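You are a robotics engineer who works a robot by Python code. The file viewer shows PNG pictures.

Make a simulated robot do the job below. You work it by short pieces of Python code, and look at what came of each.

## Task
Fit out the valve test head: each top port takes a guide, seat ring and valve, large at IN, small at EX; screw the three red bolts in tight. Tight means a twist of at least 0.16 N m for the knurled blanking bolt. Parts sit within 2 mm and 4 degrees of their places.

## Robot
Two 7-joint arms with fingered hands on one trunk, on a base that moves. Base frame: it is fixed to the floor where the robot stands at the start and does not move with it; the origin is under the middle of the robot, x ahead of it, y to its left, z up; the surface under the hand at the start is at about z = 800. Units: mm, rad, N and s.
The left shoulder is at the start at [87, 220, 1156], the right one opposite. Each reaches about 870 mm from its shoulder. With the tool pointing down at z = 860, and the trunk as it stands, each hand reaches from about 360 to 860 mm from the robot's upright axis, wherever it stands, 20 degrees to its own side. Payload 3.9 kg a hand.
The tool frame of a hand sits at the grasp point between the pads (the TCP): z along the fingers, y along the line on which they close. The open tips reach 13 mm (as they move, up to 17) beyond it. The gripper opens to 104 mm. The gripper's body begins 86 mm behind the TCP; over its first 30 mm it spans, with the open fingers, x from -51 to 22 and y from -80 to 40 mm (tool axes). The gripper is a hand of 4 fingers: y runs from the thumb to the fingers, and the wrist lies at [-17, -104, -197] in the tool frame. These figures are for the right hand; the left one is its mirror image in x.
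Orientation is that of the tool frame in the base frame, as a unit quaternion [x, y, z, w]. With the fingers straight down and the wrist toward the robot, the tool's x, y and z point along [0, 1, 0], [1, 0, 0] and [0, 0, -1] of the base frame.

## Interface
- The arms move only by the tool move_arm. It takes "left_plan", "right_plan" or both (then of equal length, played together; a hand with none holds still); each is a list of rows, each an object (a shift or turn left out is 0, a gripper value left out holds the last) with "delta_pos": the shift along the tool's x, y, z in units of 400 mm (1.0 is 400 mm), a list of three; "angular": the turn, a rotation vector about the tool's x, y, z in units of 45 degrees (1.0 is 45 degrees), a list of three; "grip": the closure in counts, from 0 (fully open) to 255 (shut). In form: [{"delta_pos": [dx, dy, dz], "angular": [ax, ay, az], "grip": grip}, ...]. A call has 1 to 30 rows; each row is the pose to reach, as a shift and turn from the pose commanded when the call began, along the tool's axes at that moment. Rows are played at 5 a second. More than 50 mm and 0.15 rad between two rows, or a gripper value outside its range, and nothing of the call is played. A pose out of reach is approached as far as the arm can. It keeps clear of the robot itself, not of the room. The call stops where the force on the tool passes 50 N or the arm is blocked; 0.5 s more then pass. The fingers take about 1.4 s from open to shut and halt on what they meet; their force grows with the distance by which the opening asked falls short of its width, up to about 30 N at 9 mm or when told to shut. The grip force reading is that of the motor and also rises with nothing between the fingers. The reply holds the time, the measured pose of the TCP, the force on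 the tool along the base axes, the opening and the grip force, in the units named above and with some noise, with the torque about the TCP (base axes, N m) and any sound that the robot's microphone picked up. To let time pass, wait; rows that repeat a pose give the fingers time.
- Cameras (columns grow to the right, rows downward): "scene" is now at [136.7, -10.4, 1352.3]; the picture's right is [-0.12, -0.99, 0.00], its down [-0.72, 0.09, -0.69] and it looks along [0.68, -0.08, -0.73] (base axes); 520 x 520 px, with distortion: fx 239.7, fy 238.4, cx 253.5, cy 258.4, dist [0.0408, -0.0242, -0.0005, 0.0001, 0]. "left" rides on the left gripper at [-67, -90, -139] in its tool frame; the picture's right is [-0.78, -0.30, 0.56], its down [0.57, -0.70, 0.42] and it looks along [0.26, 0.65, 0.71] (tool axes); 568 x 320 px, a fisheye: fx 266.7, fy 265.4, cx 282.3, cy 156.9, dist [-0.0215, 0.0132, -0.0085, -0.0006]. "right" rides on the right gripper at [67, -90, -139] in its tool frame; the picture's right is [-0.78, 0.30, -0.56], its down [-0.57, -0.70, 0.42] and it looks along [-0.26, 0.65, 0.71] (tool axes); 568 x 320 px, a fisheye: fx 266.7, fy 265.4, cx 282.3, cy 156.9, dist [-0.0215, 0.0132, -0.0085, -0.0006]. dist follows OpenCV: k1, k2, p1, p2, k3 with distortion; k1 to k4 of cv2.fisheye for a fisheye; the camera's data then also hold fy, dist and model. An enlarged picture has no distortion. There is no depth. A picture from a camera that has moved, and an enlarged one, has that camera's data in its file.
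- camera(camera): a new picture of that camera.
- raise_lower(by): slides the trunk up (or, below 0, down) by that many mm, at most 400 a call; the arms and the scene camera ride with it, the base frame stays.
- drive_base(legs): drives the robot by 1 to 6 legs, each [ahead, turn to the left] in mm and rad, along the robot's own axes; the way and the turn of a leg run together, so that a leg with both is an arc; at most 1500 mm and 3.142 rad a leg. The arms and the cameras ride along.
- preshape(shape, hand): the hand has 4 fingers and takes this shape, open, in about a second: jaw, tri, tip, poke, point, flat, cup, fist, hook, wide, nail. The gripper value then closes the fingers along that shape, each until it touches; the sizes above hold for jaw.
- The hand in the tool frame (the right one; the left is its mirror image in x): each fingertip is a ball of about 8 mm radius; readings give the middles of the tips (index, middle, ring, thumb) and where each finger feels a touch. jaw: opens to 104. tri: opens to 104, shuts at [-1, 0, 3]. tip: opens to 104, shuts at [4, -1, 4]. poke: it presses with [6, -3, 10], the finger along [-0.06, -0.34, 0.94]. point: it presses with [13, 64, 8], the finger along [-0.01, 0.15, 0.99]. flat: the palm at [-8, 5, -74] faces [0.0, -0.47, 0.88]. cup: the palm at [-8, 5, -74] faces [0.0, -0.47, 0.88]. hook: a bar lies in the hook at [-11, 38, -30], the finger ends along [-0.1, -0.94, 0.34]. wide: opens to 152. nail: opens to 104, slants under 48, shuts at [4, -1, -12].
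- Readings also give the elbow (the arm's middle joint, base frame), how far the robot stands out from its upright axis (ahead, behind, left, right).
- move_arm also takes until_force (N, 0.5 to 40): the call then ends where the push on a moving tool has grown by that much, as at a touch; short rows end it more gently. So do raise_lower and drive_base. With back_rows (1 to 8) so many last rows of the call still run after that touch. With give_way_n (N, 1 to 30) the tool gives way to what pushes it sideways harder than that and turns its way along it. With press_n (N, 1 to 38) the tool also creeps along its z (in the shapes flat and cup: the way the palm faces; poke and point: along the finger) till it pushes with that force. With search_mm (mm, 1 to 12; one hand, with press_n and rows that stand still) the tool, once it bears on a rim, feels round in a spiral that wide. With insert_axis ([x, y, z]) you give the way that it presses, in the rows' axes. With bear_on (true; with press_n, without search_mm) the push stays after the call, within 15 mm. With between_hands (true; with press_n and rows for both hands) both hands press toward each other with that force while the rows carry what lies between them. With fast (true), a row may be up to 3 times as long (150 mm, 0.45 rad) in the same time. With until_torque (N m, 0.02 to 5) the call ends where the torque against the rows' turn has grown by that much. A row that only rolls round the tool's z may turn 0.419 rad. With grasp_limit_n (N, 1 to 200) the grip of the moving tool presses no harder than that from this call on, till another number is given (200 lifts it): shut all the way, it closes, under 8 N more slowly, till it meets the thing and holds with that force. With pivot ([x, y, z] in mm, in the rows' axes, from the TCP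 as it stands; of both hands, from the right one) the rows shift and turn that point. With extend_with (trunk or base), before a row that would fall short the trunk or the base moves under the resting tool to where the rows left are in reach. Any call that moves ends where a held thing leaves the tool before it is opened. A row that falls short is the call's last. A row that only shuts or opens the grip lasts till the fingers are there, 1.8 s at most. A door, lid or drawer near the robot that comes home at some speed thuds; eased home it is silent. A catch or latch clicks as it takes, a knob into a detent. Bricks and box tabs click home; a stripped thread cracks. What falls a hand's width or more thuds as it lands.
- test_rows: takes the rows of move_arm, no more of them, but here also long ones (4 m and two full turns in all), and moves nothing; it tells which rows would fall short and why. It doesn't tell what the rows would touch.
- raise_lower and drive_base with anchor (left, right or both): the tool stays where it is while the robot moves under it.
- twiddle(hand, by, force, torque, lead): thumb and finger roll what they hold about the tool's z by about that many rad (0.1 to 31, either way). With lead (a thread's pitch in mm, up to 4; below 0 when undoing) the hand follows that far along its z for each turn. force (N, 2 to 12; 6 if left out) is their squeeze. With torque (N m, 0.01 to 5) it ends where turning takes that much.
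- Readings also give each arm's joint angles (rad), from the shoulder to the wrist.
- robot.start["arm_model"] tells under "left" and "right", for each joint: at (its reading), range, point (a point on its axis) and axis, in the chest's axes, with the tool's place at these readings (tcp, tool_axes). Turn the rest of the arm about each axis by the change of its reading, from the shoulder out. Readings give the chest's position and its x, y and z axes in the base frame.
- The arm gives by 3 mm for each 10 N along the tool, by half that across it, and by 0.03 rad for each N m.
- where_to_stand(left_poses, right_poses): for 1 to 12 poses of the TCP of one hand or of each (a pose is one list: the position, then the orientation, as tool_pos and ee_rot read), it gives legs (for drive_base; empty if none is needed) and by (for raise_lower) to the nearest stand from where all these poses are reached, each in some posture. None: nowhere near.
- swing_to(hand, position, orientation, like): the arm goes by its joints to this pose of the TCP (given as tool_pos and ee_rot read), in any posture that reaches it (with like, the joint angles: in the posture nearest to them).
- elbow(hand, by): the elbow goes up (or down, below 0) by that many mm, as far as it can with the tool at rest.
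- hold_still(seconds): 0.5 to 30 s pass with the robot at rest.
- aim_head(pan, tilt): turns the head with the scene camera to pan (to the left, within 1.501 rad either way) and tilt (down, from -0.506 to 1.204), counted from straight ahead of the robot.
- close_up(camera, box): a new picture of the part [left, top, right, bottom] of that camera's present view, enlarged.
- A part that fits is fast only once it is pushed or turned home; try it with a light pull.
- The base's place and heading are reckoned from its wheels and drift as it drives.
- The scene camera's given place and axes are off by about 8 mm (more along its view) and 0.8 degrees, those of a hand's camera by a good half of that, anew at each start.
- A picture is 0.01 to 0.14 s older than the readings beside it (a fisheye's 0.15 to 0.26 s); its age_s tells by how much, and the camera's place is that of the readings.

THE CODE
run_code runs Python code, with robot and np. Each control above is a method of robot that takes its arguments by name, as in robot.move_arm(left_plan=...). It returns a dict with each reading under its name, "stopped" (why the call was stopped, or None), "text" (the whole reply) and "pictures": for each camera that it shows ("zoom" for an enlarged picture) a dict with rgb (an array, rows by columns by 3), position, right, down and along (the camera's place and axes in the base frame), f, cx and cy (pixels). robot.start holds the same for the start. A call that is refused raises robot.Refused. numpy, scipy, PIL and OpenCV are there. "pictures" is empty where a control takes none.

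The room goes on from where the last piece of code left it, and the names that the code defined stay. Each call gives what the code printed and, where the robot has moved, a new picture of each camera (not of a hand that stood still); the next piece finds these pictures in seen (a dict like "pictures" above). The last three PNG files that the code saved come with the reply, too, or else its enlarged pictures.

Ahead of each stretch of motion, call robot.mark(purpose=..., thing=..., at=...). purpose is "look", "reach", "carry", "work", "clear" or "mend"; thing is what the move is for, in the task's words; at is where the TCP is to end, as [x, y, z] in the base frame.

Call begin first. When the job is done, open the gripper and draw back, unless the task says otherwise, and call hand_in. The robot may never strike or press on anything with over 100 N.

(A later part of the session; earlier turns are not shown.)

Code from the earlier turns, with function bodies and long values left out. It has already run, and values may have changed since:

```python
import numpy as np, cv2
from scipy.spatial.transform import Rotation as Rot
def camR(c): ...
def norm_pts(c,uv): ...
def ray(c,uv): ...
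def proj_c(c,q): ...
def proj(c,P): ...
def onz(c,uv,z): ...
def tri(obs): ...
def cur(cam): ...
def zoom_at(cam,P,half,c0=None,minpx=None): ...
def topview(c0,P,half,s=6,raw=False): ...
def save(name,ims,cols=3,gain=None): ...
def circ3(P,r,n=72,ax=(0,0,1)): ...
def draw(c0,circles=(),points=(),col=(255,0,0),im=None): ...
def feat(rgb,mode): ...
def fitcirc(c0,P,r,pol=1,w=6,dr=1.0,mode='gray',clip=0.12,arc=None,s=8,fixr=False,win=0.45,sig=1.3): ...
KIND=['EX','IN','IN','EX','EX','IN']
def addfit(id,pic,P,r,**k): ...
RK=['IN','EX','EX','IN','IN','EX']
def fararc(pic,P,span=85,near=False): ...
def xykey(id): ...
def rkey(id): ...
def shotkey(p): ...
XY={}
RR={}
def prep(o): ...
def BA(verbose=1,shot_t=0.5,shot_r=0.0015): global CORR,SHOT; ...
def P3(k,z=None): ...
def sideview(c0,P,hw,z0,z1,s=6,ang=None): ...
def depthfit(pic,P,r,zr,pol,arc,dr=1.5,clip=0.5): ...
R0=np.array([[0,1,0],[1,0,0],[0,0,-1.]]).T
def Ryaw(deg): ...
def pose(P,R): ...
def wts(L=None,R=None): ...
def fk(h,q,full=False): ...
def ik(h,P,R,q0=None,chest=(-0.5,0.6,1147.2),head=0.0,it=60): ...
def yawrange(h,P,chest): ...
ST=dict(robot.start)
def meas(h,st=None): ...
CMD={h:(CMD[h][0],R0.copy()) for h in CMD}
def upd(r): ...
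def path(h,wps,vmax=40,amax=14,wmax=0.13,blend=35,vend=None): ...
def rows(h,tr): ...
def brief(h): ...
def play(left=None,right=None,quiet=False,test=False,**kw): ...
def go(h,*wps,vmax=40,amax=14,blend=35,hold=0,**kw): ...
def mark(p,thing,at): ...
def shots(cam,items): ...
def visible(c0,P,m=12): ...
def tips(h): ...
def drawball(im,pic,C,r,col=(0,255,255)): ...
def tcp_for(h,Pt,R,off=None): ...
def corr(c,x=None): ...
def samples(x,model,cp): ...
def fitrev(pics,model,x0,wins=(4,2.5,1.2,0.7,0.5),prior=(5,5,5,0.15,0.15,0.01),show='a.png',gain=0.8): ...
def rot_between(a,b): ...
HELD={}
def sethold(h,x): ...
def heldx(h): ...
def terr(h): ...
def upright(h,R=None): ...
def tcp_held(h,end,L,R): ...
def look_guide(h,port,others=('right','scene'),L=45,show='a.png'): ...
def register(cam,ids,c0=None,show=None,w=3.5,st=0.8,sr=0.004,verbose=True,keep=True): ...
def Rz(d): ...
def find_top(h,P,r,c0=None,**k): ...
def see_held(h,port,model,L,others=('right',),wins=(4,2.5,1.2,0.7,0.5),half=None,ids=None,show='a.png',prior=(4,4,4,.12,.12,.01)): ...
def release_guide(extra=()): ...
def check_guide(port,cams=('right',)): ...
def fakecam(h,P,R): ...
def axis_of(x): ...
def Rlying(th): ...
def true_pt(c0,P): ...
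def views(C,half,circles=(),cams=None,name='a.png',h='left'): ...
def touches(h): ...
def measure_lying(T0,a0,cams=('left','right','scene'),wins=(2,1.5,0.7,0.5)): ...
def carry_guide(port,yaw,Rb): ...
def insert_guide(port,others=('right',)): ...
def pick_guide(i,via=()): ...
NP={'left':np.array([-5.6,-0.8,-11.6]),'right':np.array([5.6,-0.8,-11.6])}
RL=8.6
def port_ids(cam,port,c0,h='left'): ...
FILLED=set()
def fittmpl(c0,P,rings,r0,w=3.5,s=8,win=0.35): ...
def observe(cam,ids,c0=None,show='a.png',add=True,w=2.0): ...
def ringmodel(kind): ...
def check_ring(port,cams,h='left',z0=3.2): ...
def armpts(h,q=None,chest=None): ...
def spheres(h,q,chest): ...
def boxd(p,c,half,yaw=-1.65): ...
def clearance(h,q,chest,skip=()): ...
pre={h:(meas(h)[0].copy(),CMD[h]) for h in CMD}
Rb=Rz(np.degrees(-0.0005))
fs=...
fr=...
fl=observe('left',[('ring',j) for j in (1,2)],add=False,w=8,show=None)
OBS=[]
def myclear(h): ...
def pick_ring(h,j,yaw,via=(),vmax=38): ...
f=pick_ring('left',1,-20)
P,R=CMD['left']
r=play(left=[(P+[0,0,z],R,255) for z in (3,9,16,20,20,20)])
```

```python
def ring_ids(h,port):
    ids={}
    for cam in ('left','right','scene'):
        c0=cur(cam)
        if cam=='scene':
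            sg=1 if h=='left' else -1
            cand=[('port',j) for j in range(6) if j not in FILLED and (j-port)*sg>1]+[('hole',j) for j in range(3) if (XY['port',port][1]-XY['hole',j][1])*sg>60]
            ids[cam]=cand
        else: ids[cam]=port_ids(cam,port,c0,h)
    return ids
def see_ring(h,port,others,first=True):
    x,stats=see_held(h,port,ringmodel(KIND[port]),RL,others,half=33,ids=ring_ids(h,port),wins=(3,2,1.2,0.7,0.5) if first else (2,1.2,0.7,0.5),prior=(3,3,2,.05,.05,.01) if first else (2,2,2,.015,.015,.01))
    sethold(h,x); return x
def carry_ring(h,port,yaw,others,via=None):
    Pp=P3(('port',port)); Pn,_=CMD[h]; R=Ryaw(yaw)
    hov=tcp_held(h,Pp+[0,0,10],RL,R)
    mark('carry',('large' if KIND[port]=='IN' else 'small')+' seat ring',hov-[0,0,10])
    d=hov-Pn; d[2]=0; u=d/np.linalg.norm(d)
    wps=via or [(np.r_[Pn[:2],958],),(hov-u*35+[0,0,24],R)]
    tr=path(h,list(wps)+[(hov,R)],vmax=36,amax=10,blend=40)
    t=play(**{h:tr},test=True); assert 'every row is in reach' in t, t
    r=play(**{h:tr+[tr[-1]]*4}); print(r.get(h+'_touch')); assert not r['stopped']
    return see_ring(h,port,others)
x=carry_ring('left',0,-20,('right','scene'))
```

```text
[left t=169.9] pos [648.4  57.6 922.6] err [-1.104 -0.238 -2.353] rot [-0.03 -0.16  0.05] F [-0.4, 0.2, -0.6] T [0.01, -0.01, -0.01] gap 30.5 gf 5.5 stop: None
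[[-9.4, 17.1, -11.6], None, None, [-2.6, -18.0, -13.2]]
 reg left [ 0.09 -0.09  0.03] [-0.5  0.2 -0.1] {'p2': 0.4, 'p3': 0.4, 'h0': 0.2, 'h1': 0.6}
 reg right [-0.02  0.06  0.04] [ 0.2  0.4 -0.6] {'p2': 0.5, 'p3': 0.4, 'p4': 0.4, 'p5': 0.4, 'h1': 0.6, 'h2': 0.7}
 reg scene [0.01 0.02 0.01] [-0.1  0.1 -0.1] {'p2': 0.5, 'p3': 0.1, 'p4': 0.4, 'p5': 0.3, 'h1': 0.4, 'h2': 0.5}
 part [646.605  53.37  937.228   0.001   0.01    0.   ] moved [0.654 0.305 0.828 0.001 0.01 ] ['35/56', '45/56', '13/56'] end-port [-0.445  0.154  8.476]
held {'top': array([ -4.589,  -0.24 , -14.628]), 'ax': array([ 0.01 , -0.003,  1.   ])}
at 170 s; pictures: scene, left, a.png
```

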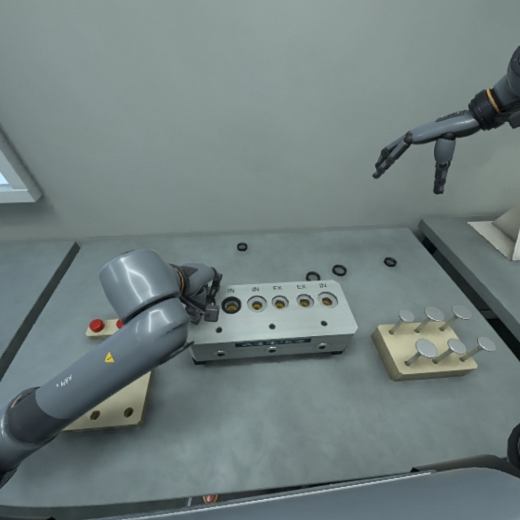

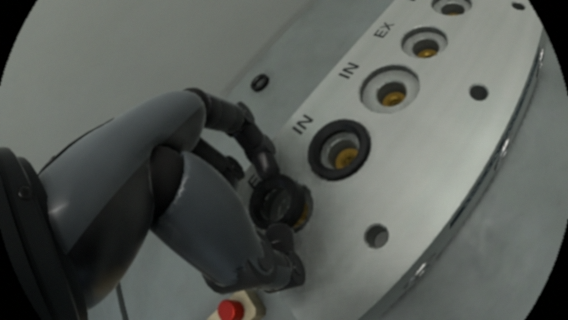

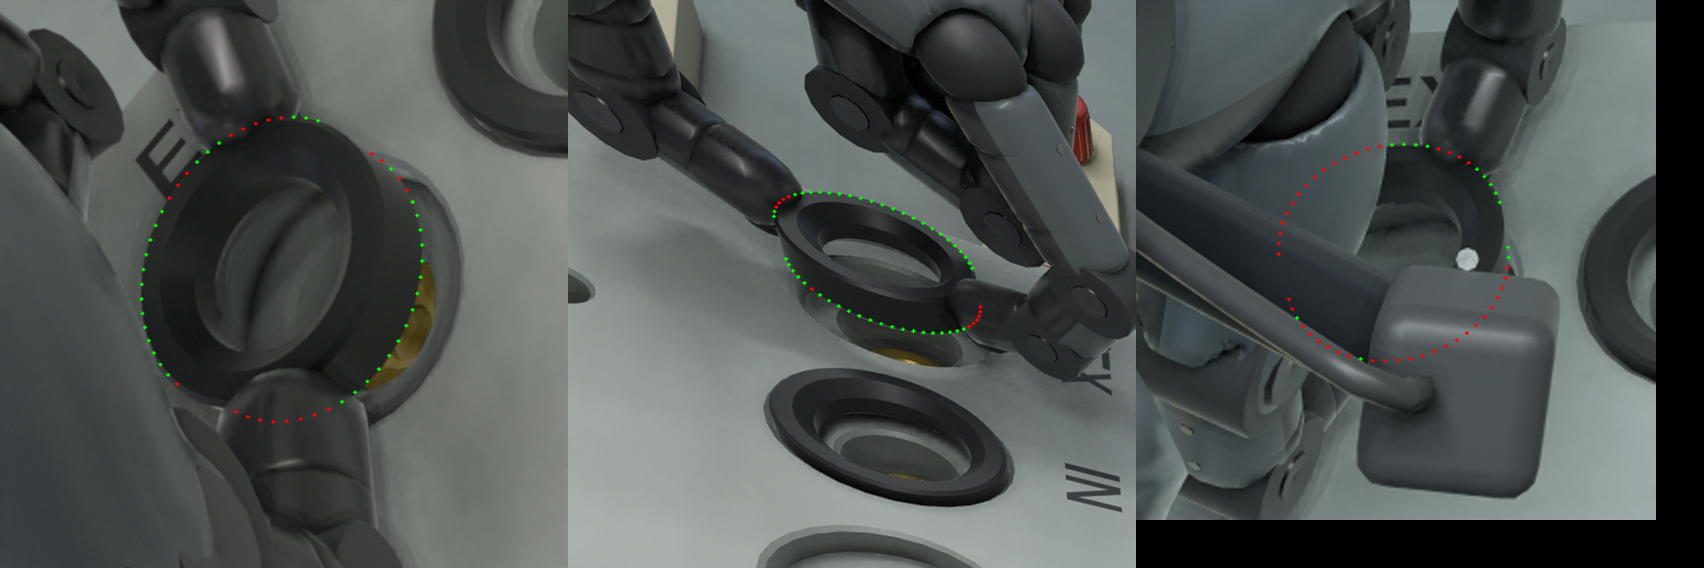

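```python
def check_ring(port,cams,h='left',z0=2.9):
    Pp=P3(('port',port)); pics=[]; ids=ring_ids(h,port)
    for cam in cams:
        c0=cur(cam); register(cam,ids[cam],c0,keep=False,verbose=False); pics.append(zoom_at(cam,Pp,28,c0))
    ro=20.9 if KIND[port]=='IN' else 17.75
    M=[dict(t='circ',s=0.4,r=ro,arc='far',pol=1,thr=0.25,span=88,n=30),dict(t='circ',s=0,r=ro-3.85,arc='all',pol=0,thr=0.06,n=36,cap=0.3)]
    x,sd,stats,_=fitrev(pics,M,np.r_[Pp+[0,0,z0],0,0,0],wins=(2,1.2,0.7,0.5),prior=(.15,.15,4,.1,.1,.01),show='b.png',gain=0.6)
    print('ring top - port',x[:3]-Pp,'tilt deg',np.degrees(x[3:5]),stats); return x
def place_ring(h,port,x,others):
    Pp=P3(('port',port)); kind=KIND[port]
    for it in range(4):
        end=x[:3]+axis_of(x)*RL; d=Pp-end; P,R=CMD[h]
        if it>0 and np.hypot(*d[:2])<0.85 and -d[2]<3.3: break
        R1=upright(h) if (it==0 and np.hypot(x[3],x[4])>0.02) else R
        Et=HELD[h]['top']+HELD[h]['ax']*RL; k=1.0 if it==0 else 0.75
        B=P+[d[0]*k,d[1]*k,min(d[2]+2.6,0) if it==0 else np.clip(d[2]+2.3,-2,0.5)]+R@Et-R1@Et
        tr=[(np.r_[B[:2],(B[2]+P[2])/2],R1,255)]+[(B,R1,255)]*4
        play(**{h:tr}); x=see_ring(h,port,others,False)
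    else:
        print('not centred'); return False
    P,R=CMD[h]; B=P+[d[0]*0.4,d[1]*0.4,np.clip(d[2]+1.2,-2,0)]; g=141 if kind=='IN' else 152
    mark('clear',('large' if kind=='IN' else 'small')+' seat ring',B+[0,0,25])
    tr=[(B,R,255),(B,R,g+2),(B,R,g),(B+[0,0,4],R,g),(B+[0,0,12],R,g),(B+[0,0,20],R,g),(B+[0,0,24],R,g)]
    r=play(**{h:tr+[tr[-1]]*2})
    return True
if place_ring('left',0,x,('right',)): x=check_ring(0,('left','right'))
```

```text
[left t=171.0] pos [648.2  58.8 918.3] err [-1.748  1.116 -0.777] rot [-0.03 -0.16  0.05] F [0.5, 0.9, -1.2] T [-0.01, 0.04, -0.02] gap 30.7 gf 6.1 stop: None
 reg left [ 0.02 -0.13  0.12] [-0.2  1.2  0.5] {'p2': 0.4, 'p3': 0.6, 'h0': 0.1, 'h1': 0.9}
 reg right [-0.03  0.06  0.04] [ 0.1  0.5 -0.6] {'p2': 0.5, 'p3': 0.4, 'p4': 0.4, 'p5': 0.4, 'h1': 0.6, 'h2': 0.6}
 part [647.539  54.304 931.727   0.005   0.015   0.   ] moved [ 1.134 -0.266 -1.201  0.005  0.005] ['31/56', '43/56'] end-port [0.531 1.13  2.975]
held {'top': array([ -4.451,   0.916, -13.427]), 'ax': array([ 0.016, -0.   ,  1.   ])}
[left t=172.1] pos [649.   57.4 916.5] err [-0.55   0.564 -1.902] rot [-0.03 -0.16  0.05] F [0.7, -0.1, 0.1] T [0.0, -0.04, 0.04] gap 30.7 gf 6.8 stop: None
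 reg left [ 0.11 -0.09  0.05] [-0.8  0.5 -0.7] {'p2': 0.3, 'p3': 0.3, 'h0': 0.2, 'h1': 0.7}
 reg right [-0.06  0.08  0.02] [ 0.   0.2 -0.8] {'p2': 0.9, 'p3': 0.5, 'p4': 0.4, 'p5': 0.4, 'h0': 1.1, 'h1': 0.4, 'h2': 0.8}
 part [646.914  52.436 930.192   0.01    0.018   0.   ] moved [-1.425 -0.468  0.265  0.005  0.003] ['32/56', '45/56'] end-port [-0.051 -0.713  1.441]
held {'top': array([ -5.379,  -0.263, -13.692]), 'ax': array([0.02 , 0.004, 1.   ])}
[left t=174.8] pos [649.4  57.1 941.9] err [-0.17  -0.021 -0.261] rot [-0.03 -0.16  0.05] F [0.0, -1.1, -0.1] T [0.0, -0.03, 0.01] gap 42.4 gf 0.1 stop: None
ring top - port [-0.012  0.122  2.959] tilt deg [ 0.238 -0.718] ['42/66', '58/66']
at 175 s; pictures: scene, left, a.png, b.png
```

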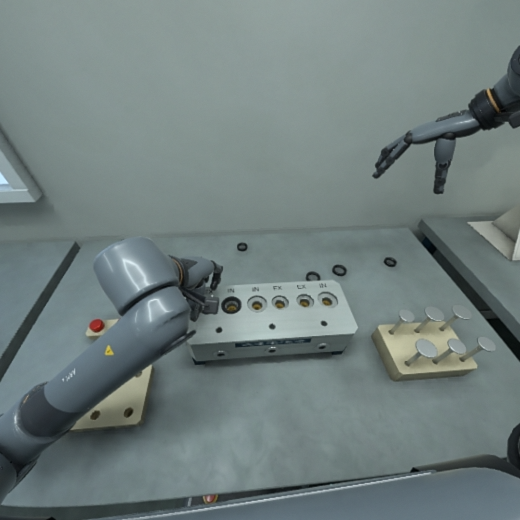

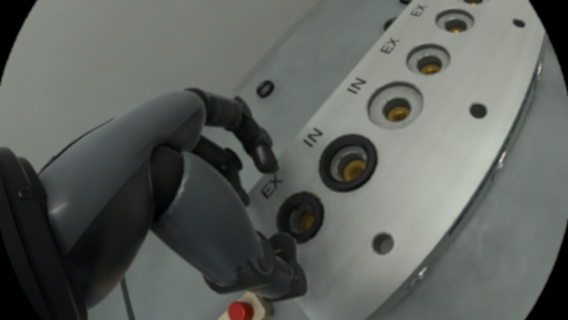

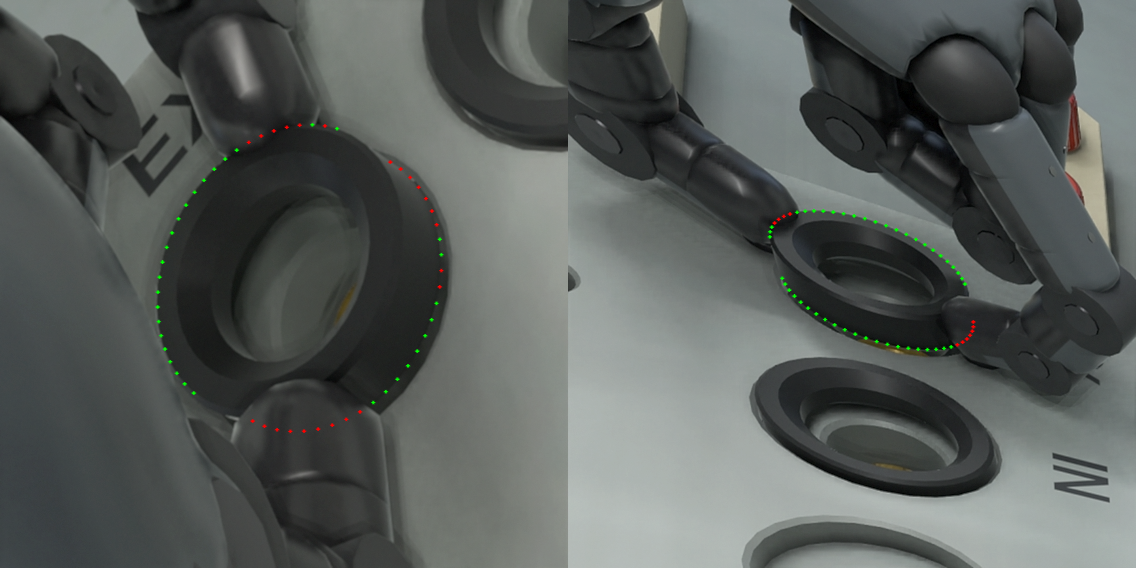

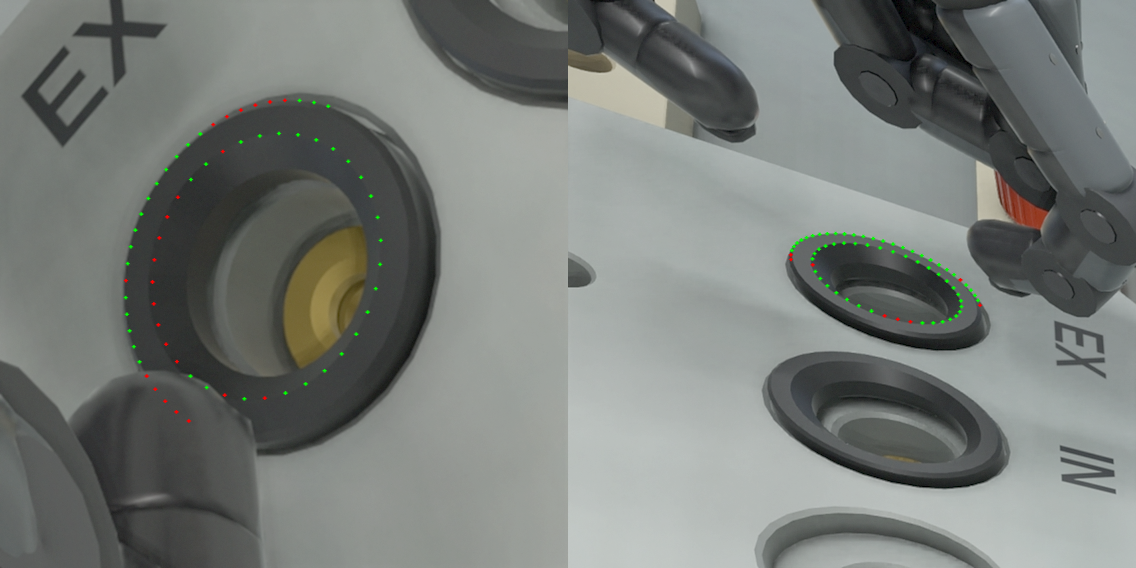

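```python
FILLED.add(0)
ch=ST['chest position']
for y in (-45,-40,-35,-30):
    R=Ryaw(y); q,e=ik('left',P3(('ring',2),807)-R@NP['left'],R,q0=ST['left_joint angles'],chest=ch); print(y,e.round(1),q.round(2),clearance('left',q,ch))
R=Ryaw(-38); tgt=P3(('ring',2))-R@NP['left']
mark('reach','small seat ring',tgt)
tr=path('left',[(np.array([700,45,965.]),None,146),(np.r_[tgt[:2]-[40,-5],935],R,146),(tgt+[0,0,70],R,146)],vmax=40,amax=12,blend=45)
print(play(left=tr,test=True))
play(left=tr)
q,e=ik('left',P3(('ring',2),807)-R@NP['left'],R,q0=ST['left_joint angles'],chest=ST['chest position']); print(ST['left_joint angles'],myclear('left'),q,clearance('left',q,ST['chest position']))
```

```text
-45 0.0 [ 1.09  0.13 -0.76  0.76  0.94 -0.9  -0.17] (38, 'forearm', 'head')
-40 0.0 [ 1.06  0.14 -0.77  0.82  0.84 -0.9  -0.02] (30, 'forearm', 'head')
-35 0.1 [ 1.03  0.14 -0.78  0.85  0.75 -0.91  0.12] (23, 'forearm', 'head')
-30 0.1 [ 1.01  0.14 -0.79  0.88  0.66 -0.92  0.26] (17, 'forearm', 'head')
every row is in reach
left fingertips at the last pose, as now bent (base frame): [[969.0, -63.0, 877.0], [956.0, -26.0, 911.0], [966.0, -10.0, 919.0], [928.0, -20.0, 878.0]]
[left t=177.9] pos [953.5 -37.2 863.8] err [ 0.216  0.313 -3.896] rot [ 0.31  0.15 -0.15] F [-0.8, 0.7, 0.0] T [-0.01, 0.0, 0.02] gap 44.0 gf 0.1 stop: None
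[1.066, 0.18, -0.674, 0.986, 0.754, -1.08, 0.065] (58, 'elbow', 'head') [ 1.032  0.117 -0.716  0.822  0.756 -0.917  0.01 ] (25, 'forearm', 'head')
at 178 s; pictures: scene, left
```

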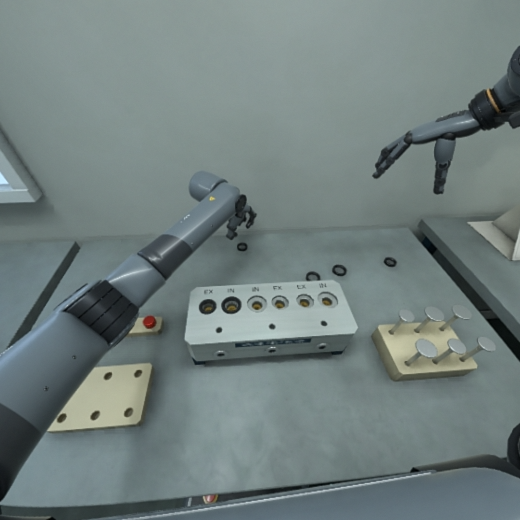

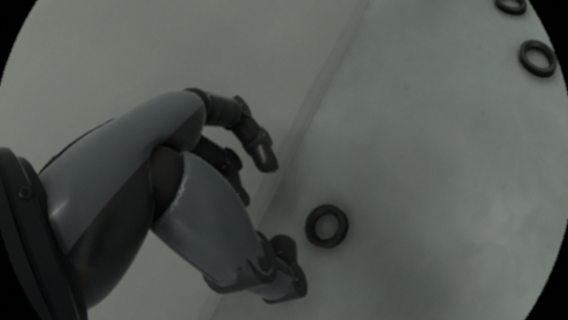

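```python
def pick_ring(h,j,yaw,via=(),vmax=38,high=True):
    Rg=P3(('ring',j)); R=Ryaw(yaw)@Rot.from_euler('x',PITCH[h],degrees=True).as_matrix(); g=139 if RK[j]=='IN' else 146; nm=('large' if RK[j]=='IN' else 'small')+' seat ring'
    tgt=Rg-R@NP[h]; mark('reach',nm,tgt-[0,0,2])
    e=terr(h)*[0.5,0.5,0]
    tr=path(h,list(via)+([(tgt+[0,0,70]-e,R,g)] if high else [])+[(tgt+[0,0,20]-e,R,g)],vmax=vmax,amax=12,blend=40)
    t=play(**{h:tr},test=True); assert 'every row is in reach' in t, t
    play(**{h:tr+[tr[-1]]*4}); print('clear',myclear(h)); assert not ST['stopped'] and myclear(h)[0]>28
    f=observe(h,[('ring',j)],w=7,add=False,show=None)[0]; assert f['n']>45
    tp=tips(h)[[0,3]]; d=f['P']-tp.mean(0); print('aim',d,ST[h+'_finger_gap'],tp[:,2]); assert np.hypot(*d[:2])<8
    P=CMD[h][0]+[d[0],d[1],0]; D=-d[2]+2.5
    tr=[(P-[0,0,z],R,g) for z in (3,8,13,D-4.5,D-2.5,D-0.5,D+1.5,D+3)]
    r=play(**{h:tr},until_force=3); print(r.get(h+'_touch'),tips(h)[[0,3]].mean(0)-f['P'])
    P=CMD[h][0]; R=CMD[h][1]
    r=play(**{h:[(P,R,255)]*3},grasp_limit_n=6,press_n=3); t=r.get(h+'_touch'); print(t,tips(h)[[0,3]].mean(0)-f['P'])
    ro=RR['ring',RK[j]]; assert t and t[0] and t[3] and 2*ro-8<ST[h+'_finger_gap']<2*ro+1
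    m=(np.array(t[0])+np.array(t[3]))/2
    HELD[h]=dict(top=np.array([m[0],m[1],-14.0]),ax=R.T@np.array([0,0,-1.]))
    P,R=CMD[h]; mark('carry',nm,P+[0,0,150])
    r=play(**{h:[(P+[0,0,z],R,255) for z in (3,9,17,24)]}); print(r.get(h+'_touch')); assert not r['stopped']
    return f
PITCH={'left':-1.0,'right':-1.0}
print((Ryaw(0)@Rot.from_euler('x',-1,degrees=True).as_matrix())@np.array([0,-30,0]))
f=pick_ring('left',2,-46,vmax=20,high=False)
views(heldx('left')[:3],40,cams=('left',))
```

```text
[-29.995   0.     -0.524]
[left t=179.8] pos [953.8 -38.7 814.1] err [-0.022 -0.28  -3.612] rot [0.25 0.01 0.05] F [-0.4, -0.8, -0.3] T [0.02, 0.01, 0.0] gap 44.0 gf 0.0 stop: None
clear (42, 'elbow', 'head')
left ('ring', 2) d [-0.75 -0.21] dr -0.13 n 70
aim [ -0.829  -0.151 -17.224] 44.0 [826.481 826.559]
[left t=182.0] pos [952.6 -38.8 795.8] err [0. 0. 0.] rot [0. 0. 0.] F [-0.1, -0.9, 0.7] T [0.05, 0.05, 0.0] gap 44.2 gf 0.2 stop: stopped in row 8 (left hand): the force on the tool changed by as much as was asked; the commanded pose now lies on the row's line, as far along as the tool got
[None, None, None, [-6.0, -26.1, -3.5]] [-0.371  0.051 -1.076]
[left t=184.2] pos [952.8 -37.7 794.4] err [0. 0. 0.] rot [ 0.   -0.   -0.11] F [-0.7, 0.3, 2.6] T [0.01, 0.02, -0.02] gap 31.0 gf 6.6 stop: None
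[[-8.6, 17.3, -11.2], None, None, [-1.5, -19.0, -12.0]] [-0.114  2.322 -2.884]
[left t=185.3] pos [953.9 -37.7 818.2] err [ 1.1  0.  -0.2] rot [ 0.04 -0.11  0.  ] F [0.0, -0.8, -0.5] T [0.0, -0.02, 0.0] gap 30.4 gf 5.9 stop: None
[[-8.2, 18.1, -11.4], None, None, [-2.5, -18.1, -13.4]]
at 185 s; pictures: scene, left, a.png
```

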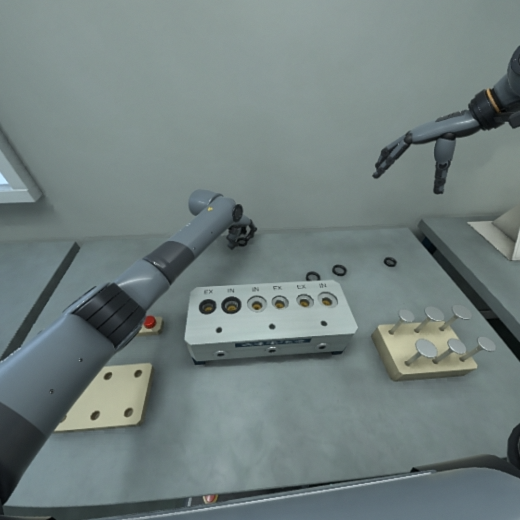

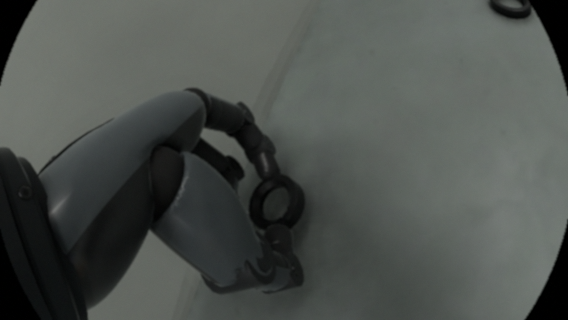

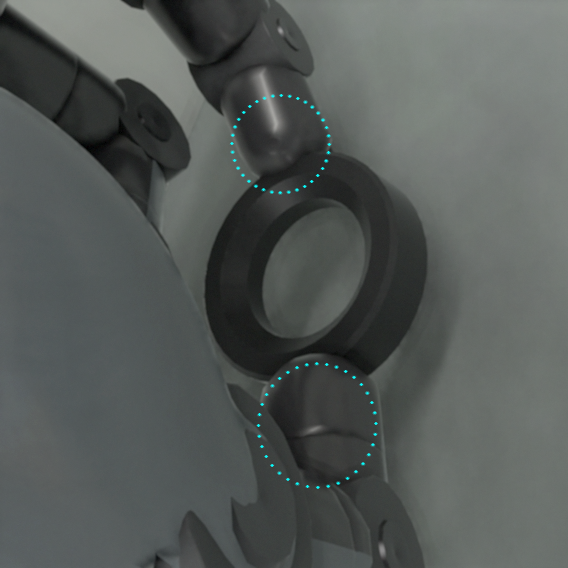

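```python
def Rring(h,yaw): return Ryaw(yaw)@Rot.from_euler('x',PITCH[h],degrees=True).as_matrix()
def carry_ring(h,port,yaw,others,via=None):
    Pp=P3(('port',port)); Pn,_=CMD[h]; R=Rring(h,yaw)
    hov=tcp_held(h,Pp+[0,0,10],RL,R)
    mark('carry',('large' if KIND[port]=='IN' else 'small')+' seat ring',hov-[0,0,10])
    d=hov-Pn; d[2]=0; u=d/np.linalg.norm(d)
    wps=via or [(np.r_[Pn[:2],962],),(hov-u*35+[0,0,26],R)]
    tr=path(h,list(wps)+[(hov,R)],vmax=36,amax=10,blend=40)
    t=play(**{h:tr},test=True); assert 'every row is in reach' in t, t
    r=play(**{h:tr+[tr[-1]]*4}); print(r.get(h+'_touch')); assert not r['stopped']
    return see_ring(h,port,others)
x=carry_ring('left',3,-20,('right',))
```

```text
[left t=189.6] pos [644.2 -96.7 925.2] err [-0.68   0.576  0.43 ] rot [-0.28  0.23  0.05] F [0.7, 0.6, -0.2] T [0.01, -0.03, 0.01] gap 30.4 gf 6.3 stop: None
[[-8.6, 17.8, -11.8], None, None, [-0.6, -18.5, -13.1]]
 reg left [ 0.05 -0.04  0.04] [-0.2 -0.3  0.9] {'p4': 0.1, 'p5': 0.4, 'h2': 0.5}
 reg right [-0.07  0.02  0.02] [ 0.2  0.4 -0.4] {'p4': 0.6, 'p5': 0.4, 'h1': 0.6, 'h2': 0.7}
 part [ 642.912 -101.68   939.263   -0.004    0.006    0.   ] moved [ 1.468 -0.609  0.08  -0.006  0.01 ] ['40/56', '40/56'] end-port [ 0.738  0.05  10.51 ]
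held {'top': array([ -5.12 ,   0.739, -14.052]), 'ax': array([ 0.004, -0.023,  1.   ])}
at 190 s; pictures: scene, left, a.png
```

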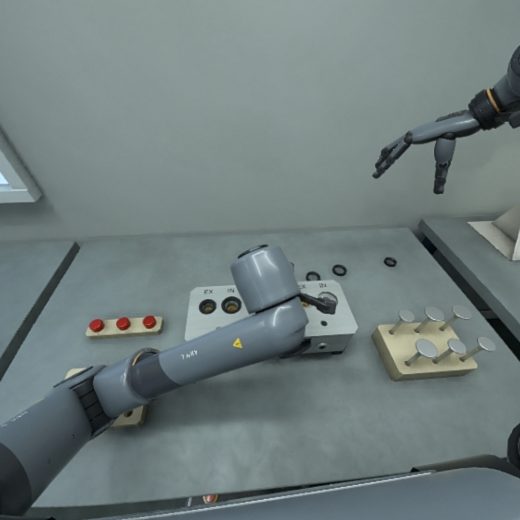

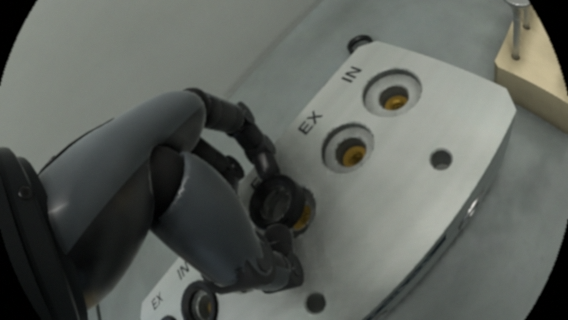

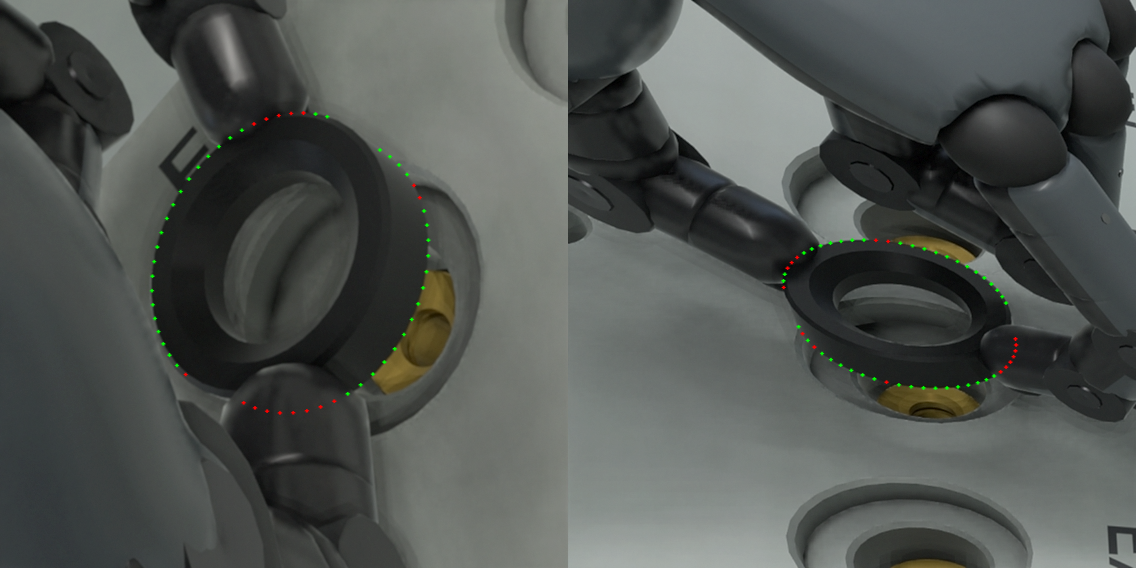

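```python
if place_ring('left',3,x,('right',)): x=check_ring(3,('left','right'))
```

```text
[left t=190.7] pos [644.4 -97.1 916.9] err [0.258 0.227 0.04 ] rot [-0.28  0.23  0.05] F [-0.7, 0.2, -0.2] T [-0.01, -0.01, 0.03] gap 30.4 gf 6.3 stop: None
 reg left [0.07 0.02 0.01] [-0.2 -0.2 -0.4] {'p4': 0.3, 'p5': 0.3, 'h2': 0.1}
 reg right [-0.09  0.03  0.05] [ 0.1  0.3 -0.4] {'p4': 0.6, 'p5': 0.2, 'h1': 0.8, 'h2': 0.8}
 part [ 641.957 -102.037  930.833   -0.004    0.006    0.   ] moved [-1.155  0.042 -0.129 -0.001 -0.   ] ['34/56', '37/56'] end-port [-0.222 -0.309  2.081]
held {'top': array([ -5.475,  -0.364, -13.942]), 'ax': array([ 0.004, -0.023,  1.   ])}
[left t=193.4] pos [645.8 -99.1 939.4] err [ 1.569 -1.897 -0.579] rot [-0.21  0.13  0.05] F [-0.6, -0.1, -0.3] T [0.02, 0.01, 0.01] gap 42.3 gf 0.1 stop: None
ring top - port [0.028 0.028 3.462] tilt deg [4.412 1.815] ['25/66', '18/66']
at 193 s; pictures: scene, left, a.png, b.png
```

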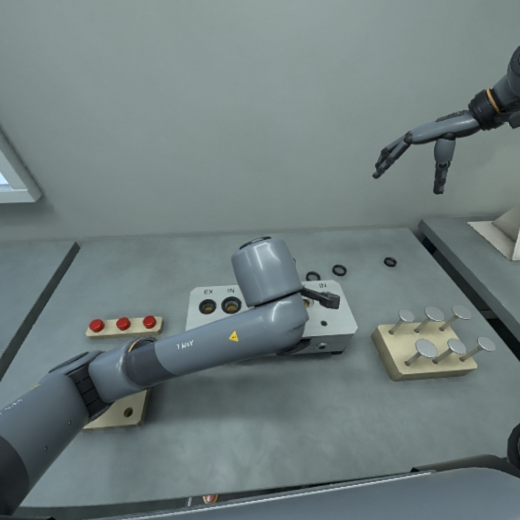

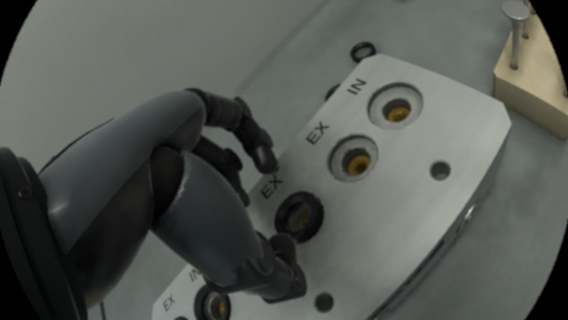

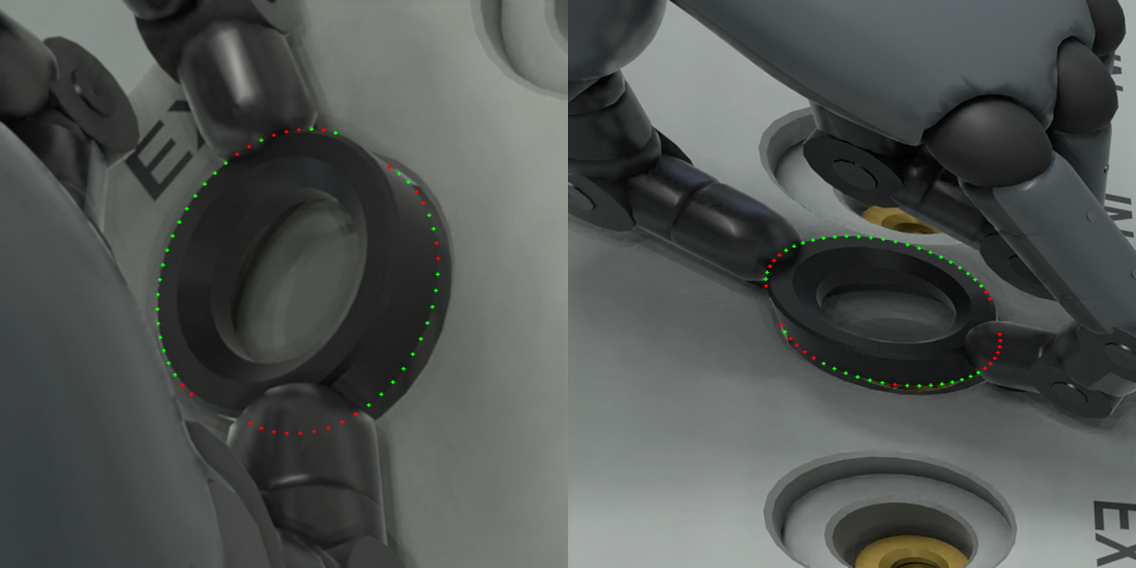

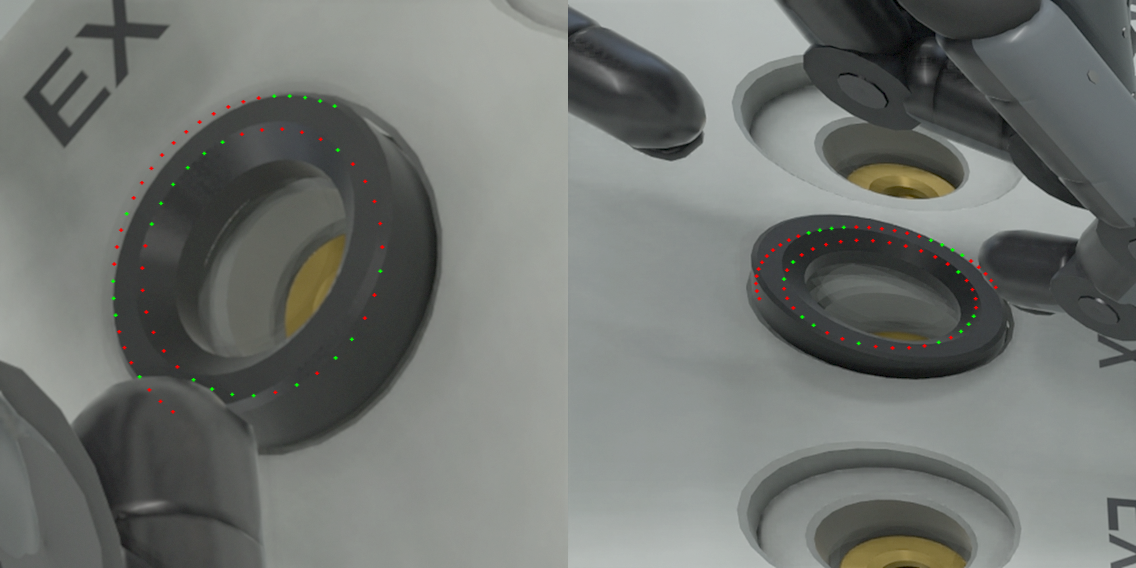

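```python
def fit_cocked(port,cams,h,x0):
    Pp=P3(('port',port)); pics=[zoom_at(cam,Pp,28) for cam in cams]; ro=20.9 if KIND[port]=='IN' else 17.75
    M=[dict(t='circ',s=0.4,r=ro,arc='far',pol=1,thr=0.25,span=88,n=30),dict(t='circ',s=0,r=ro-3.85,arc='all',pol=0,thr=0.06,n=36,cap=0.3)]
    x,sd,stats,_=fitrev(pics,M,np.r_[Pp+x0[:3],x0[3:5],0],wins=(2.5,1.5,0.7,0.5),prior=(1.5,1.5,3,.1,.1,.01),show='b.png',gain=0.6)
    print('ring top - port',x[:3]-Pp,'tilt deg',np.degrees(x[3:5]),stats); return x
x=fit_cocked(3,('left','right'),'left',np.array([0.8,0.3,6,-0.15,-0.03]))
print(tips('left')[[0,3]]-P3(('port',3)))
```

```text
ring top - port [ 0.845 -0.32   6.083] tilt deg [-11.19    1.817] ['49/66', '56/66']
[[ 27.146 -16.529  31.565]
 [-23.854  12.413  31.966]]
at 193 s; pictures: b.png
```

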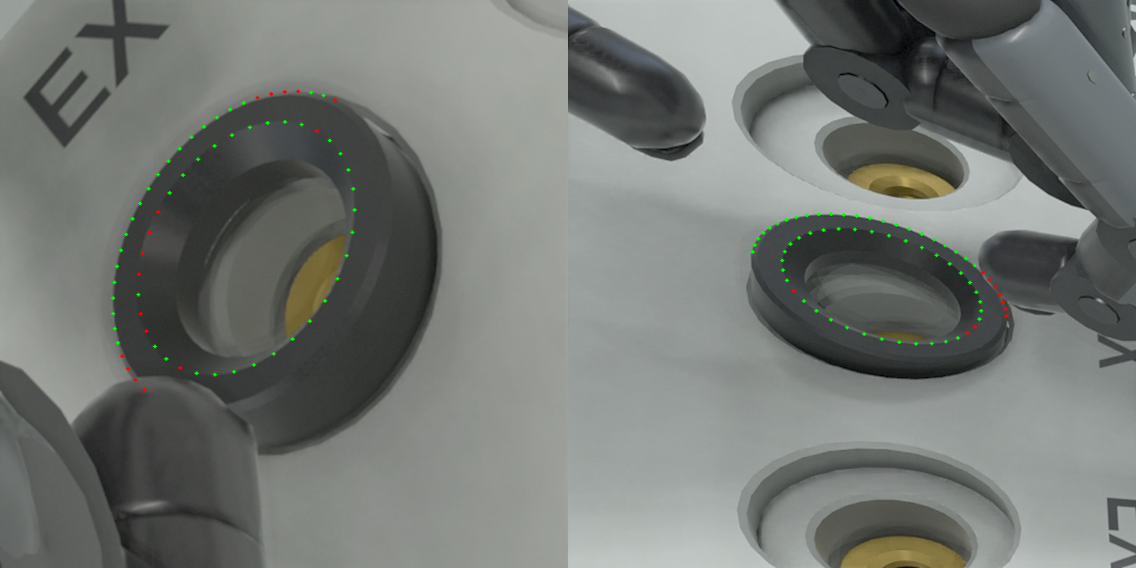

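```python
P,R=CMD['left']; Pp=P3(('port',3))
mark('mend','small seat ring',P+[0,-3,-20])
B=P+[-0.5,-3,0]
play(left=[(P+[-0.3,-1.5,-2],R,175),(B+[0,0,-5],R,190),(B+[0,0,-8],R,190)])
print(tips('left')[[0,3]]-Pp)
r=play(left=[(B+[0,0,-z],R,190) for z in (10.5,13,15,17,19,21,22.5,22.5)],until_force=8); print(r['text'][-200:],r.get('left_touch'),tips('left')[[0,3]]-Pp)
x=fit_cocked(3,('left','right'),'left',np.array([0,0,3,0,0]))
```

```text
[left t=194.5] pos [644.4 -99.1 930.8] err [ 0.669  1.103 -1.179] rot [-0.34  0.32  0.05] F [0.3, -0.8, -0.8] T [-0.02, -0.03, -0.03] gap 29.3 gf 1.9 stop: None
[[ 17.69  -13.035  22.402]
 [-20.312  10.656  22.408]]
[left t=196.4] pos [ 644.6 -101.6  918.7] err [ 0.869 -1.397  1.221] rot [-0.44  0.25  0.05] F [0.1, 0.8, 3.6] T [-0.01, 0.02, -0.05] gap 26.6 gf 0.1 stop: None
1.3, 0.004]
stands out: [653.0, 235.0, 322.0, 556.0]
chest position: [223.8, -2.2, 1146.9]
chest axes: [[1.0, 0.0005, 0.0], [-0.0005, 1.0, 0.0001], [0.0, -0.0001, 1.0]]
head pan, tilt: [-0.119, 0.815] [[-4.4, 15.7, -4.0], None, None, [-5.9, -16.5, -4.6]] [[ 18.48  -15.307  10.55 ]
 [-18.919   6.905  12.301]]
ring top - port [0.473 0.845 2.947] tilt deg [ 0.592 -0.487] ['46/66', '26/66']
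at 196 s; pictures: scene, left, b.png
```

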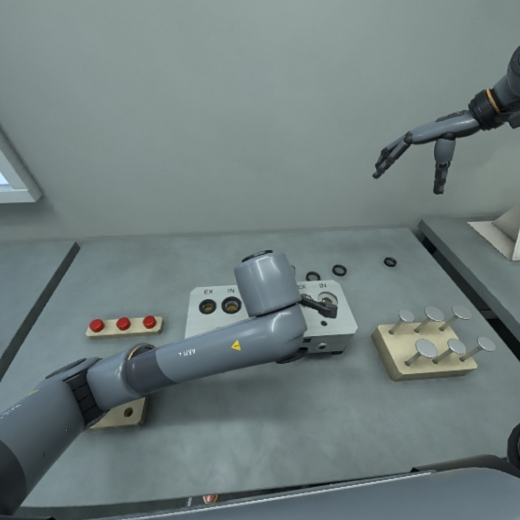

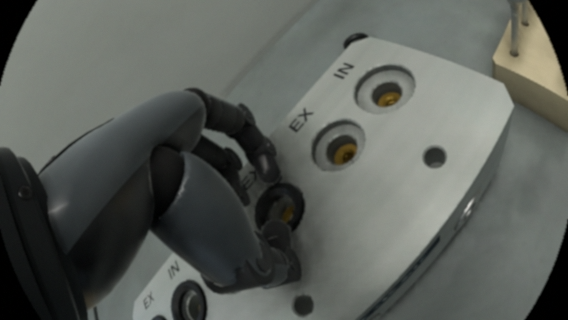

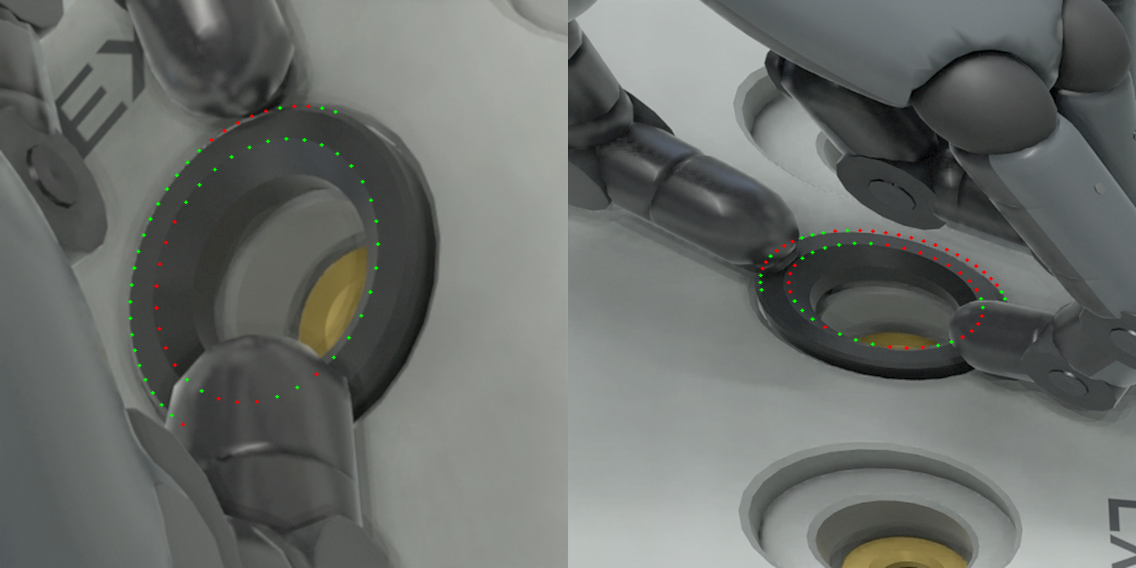

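```python
FILLED.add(3)
ch=ST['chest position']
for P,y in [((640,200,1100),-55),((660,210,1090),-70),((620,200,1110),-45)]:
    c=fakecam('left',P,Ryaw(y)); print(P,y,c['position'],proj(c,[P3(('port',i),935) for i in (2,4,5)]+[P3(('hole',0)),P3(('hole',2))]).round().tolist(),ik('left',P,Ryaw(y),q0=ST['left_joint angles'],chest=ch))
for y in (60,65,70,75,80):
    R=Rring('right',y); q,e=ik('right',P3(('ring',3),807)-R@NP['right'],R,q0=ST['right_joint angles'],chest=ch); print(y,e.round(1),q.round(2),clearance('right',q,ch))
for p in (2,4,5):
  for y in (20,40,60):
    R=Rring('right',y); q,e=ik('right',P3(('port',p),930)-R@NP['right'],R,q0=ST['right_joint angles'],chest=ch); print(p,y,e.round(1),q.round(2),clearance('right',q,ch,skip=('hand',)))
```

```text
(640, 200, 1100) -55 [ 533.495  235.294 1239.   ] [[369.0, 80.0], [371.0, 38.0], [371.0, 22.0], [406.0, 125.0], [401.0, 30.0]] (array([ 0.512,  0.81 ,  0.258,  2.431,  1.582, -1.947,  0.144]), np.float64(0.0014521327175262932))
(660, 210, 1090) -70 [ 566.259  271.657 1229.   ] [[340.0, 80.0], [332.0, 43.0], [329.0, 30.0], [385.0, 111.0], [359.0, 31.0]] (array([ 0.541,  0.812,  0.228,  2.275,  1.685, -1.947, -0.145]), np.float64(0.0008782565071849902))
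(620, 200, 1110) -45 [ 508.984  216.263 1249.   ] [[385.0, 82.0], [394.0, 38.0], [397.0, 21.0], [414.0, 133.0], [426.0, 34.0]] (array([-0.49 ,  1.754,  1.046,  2.453,  2.041, -1.119,  0.167]), np.float64(0.10400591587348516))
60 0.0 [ 0.63  1.19 -0.83  1.75  1.62 -0.83 -0.58] (27, 'cam', 'head')
65 0.0 [ 0.64  1.16 -0.81  1.71  1.69 -0.9  -0.71] (36, 'cam', 'head')
70 0.0 [ 0.66  1.13 -0.8   1.66  1.74 -0.96 -0.82] (45, 'cam', 'head')
75 0.0 [ 0.68  1.1  -0.79  1.61  1.78 -1.03 -0.93] (53, 'cam', 'head')
80 0.0 [ 0.7   1.08 -0.78  1.56  1.81 -1.1  -1.03] (62, 'cam', 'head')
2 20 0.0 [ 0.07  0.03 -0.63  2.42 -0.14 -1.82  0.25] (74, 'j7', 'head')
2 40 0.0 [ 0.11  0.08 -0.5   2.43  0.21 -1.82 -0.01] (70, 'forearm', 'head')
2 60 0.1 [ 0.32  0.65 -0.49  2.45  0.87 -1.52  0.08] (3, 'elbow', 'valves')
4 20 43.1 [-1.09  2.17  1.07  2.45  0.77 -0.71  1.27] (163, 'disc', 'head')
4 40 29.1 [-1.09  2.15  0.82  2.45  1.1  -0.45  0.75] (71, 'j7', 'head')
4 60 0.5 [ 0.11  0.2  -0.04  2.45  0.8  -1.95 -0.42] (39, 'elbow', 'valves')
5 20 88.6 [-0.23  2.51 -0.04  2.45  2.8   0.06 -0.47] (66, 'j7', 'valves')
5 40 25.5 [-0.26  2.51  0.07  2.45  2.54 -0.08 -0.4 ] (76, 'j7', 'head')
5 60 1.6 [-0.02  0.88  0.05  2.45  1.3  -1.47 -0.28] (62, 'elbow', 'valves')
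at 196 s; pictures: none, as the robot has not moved
```

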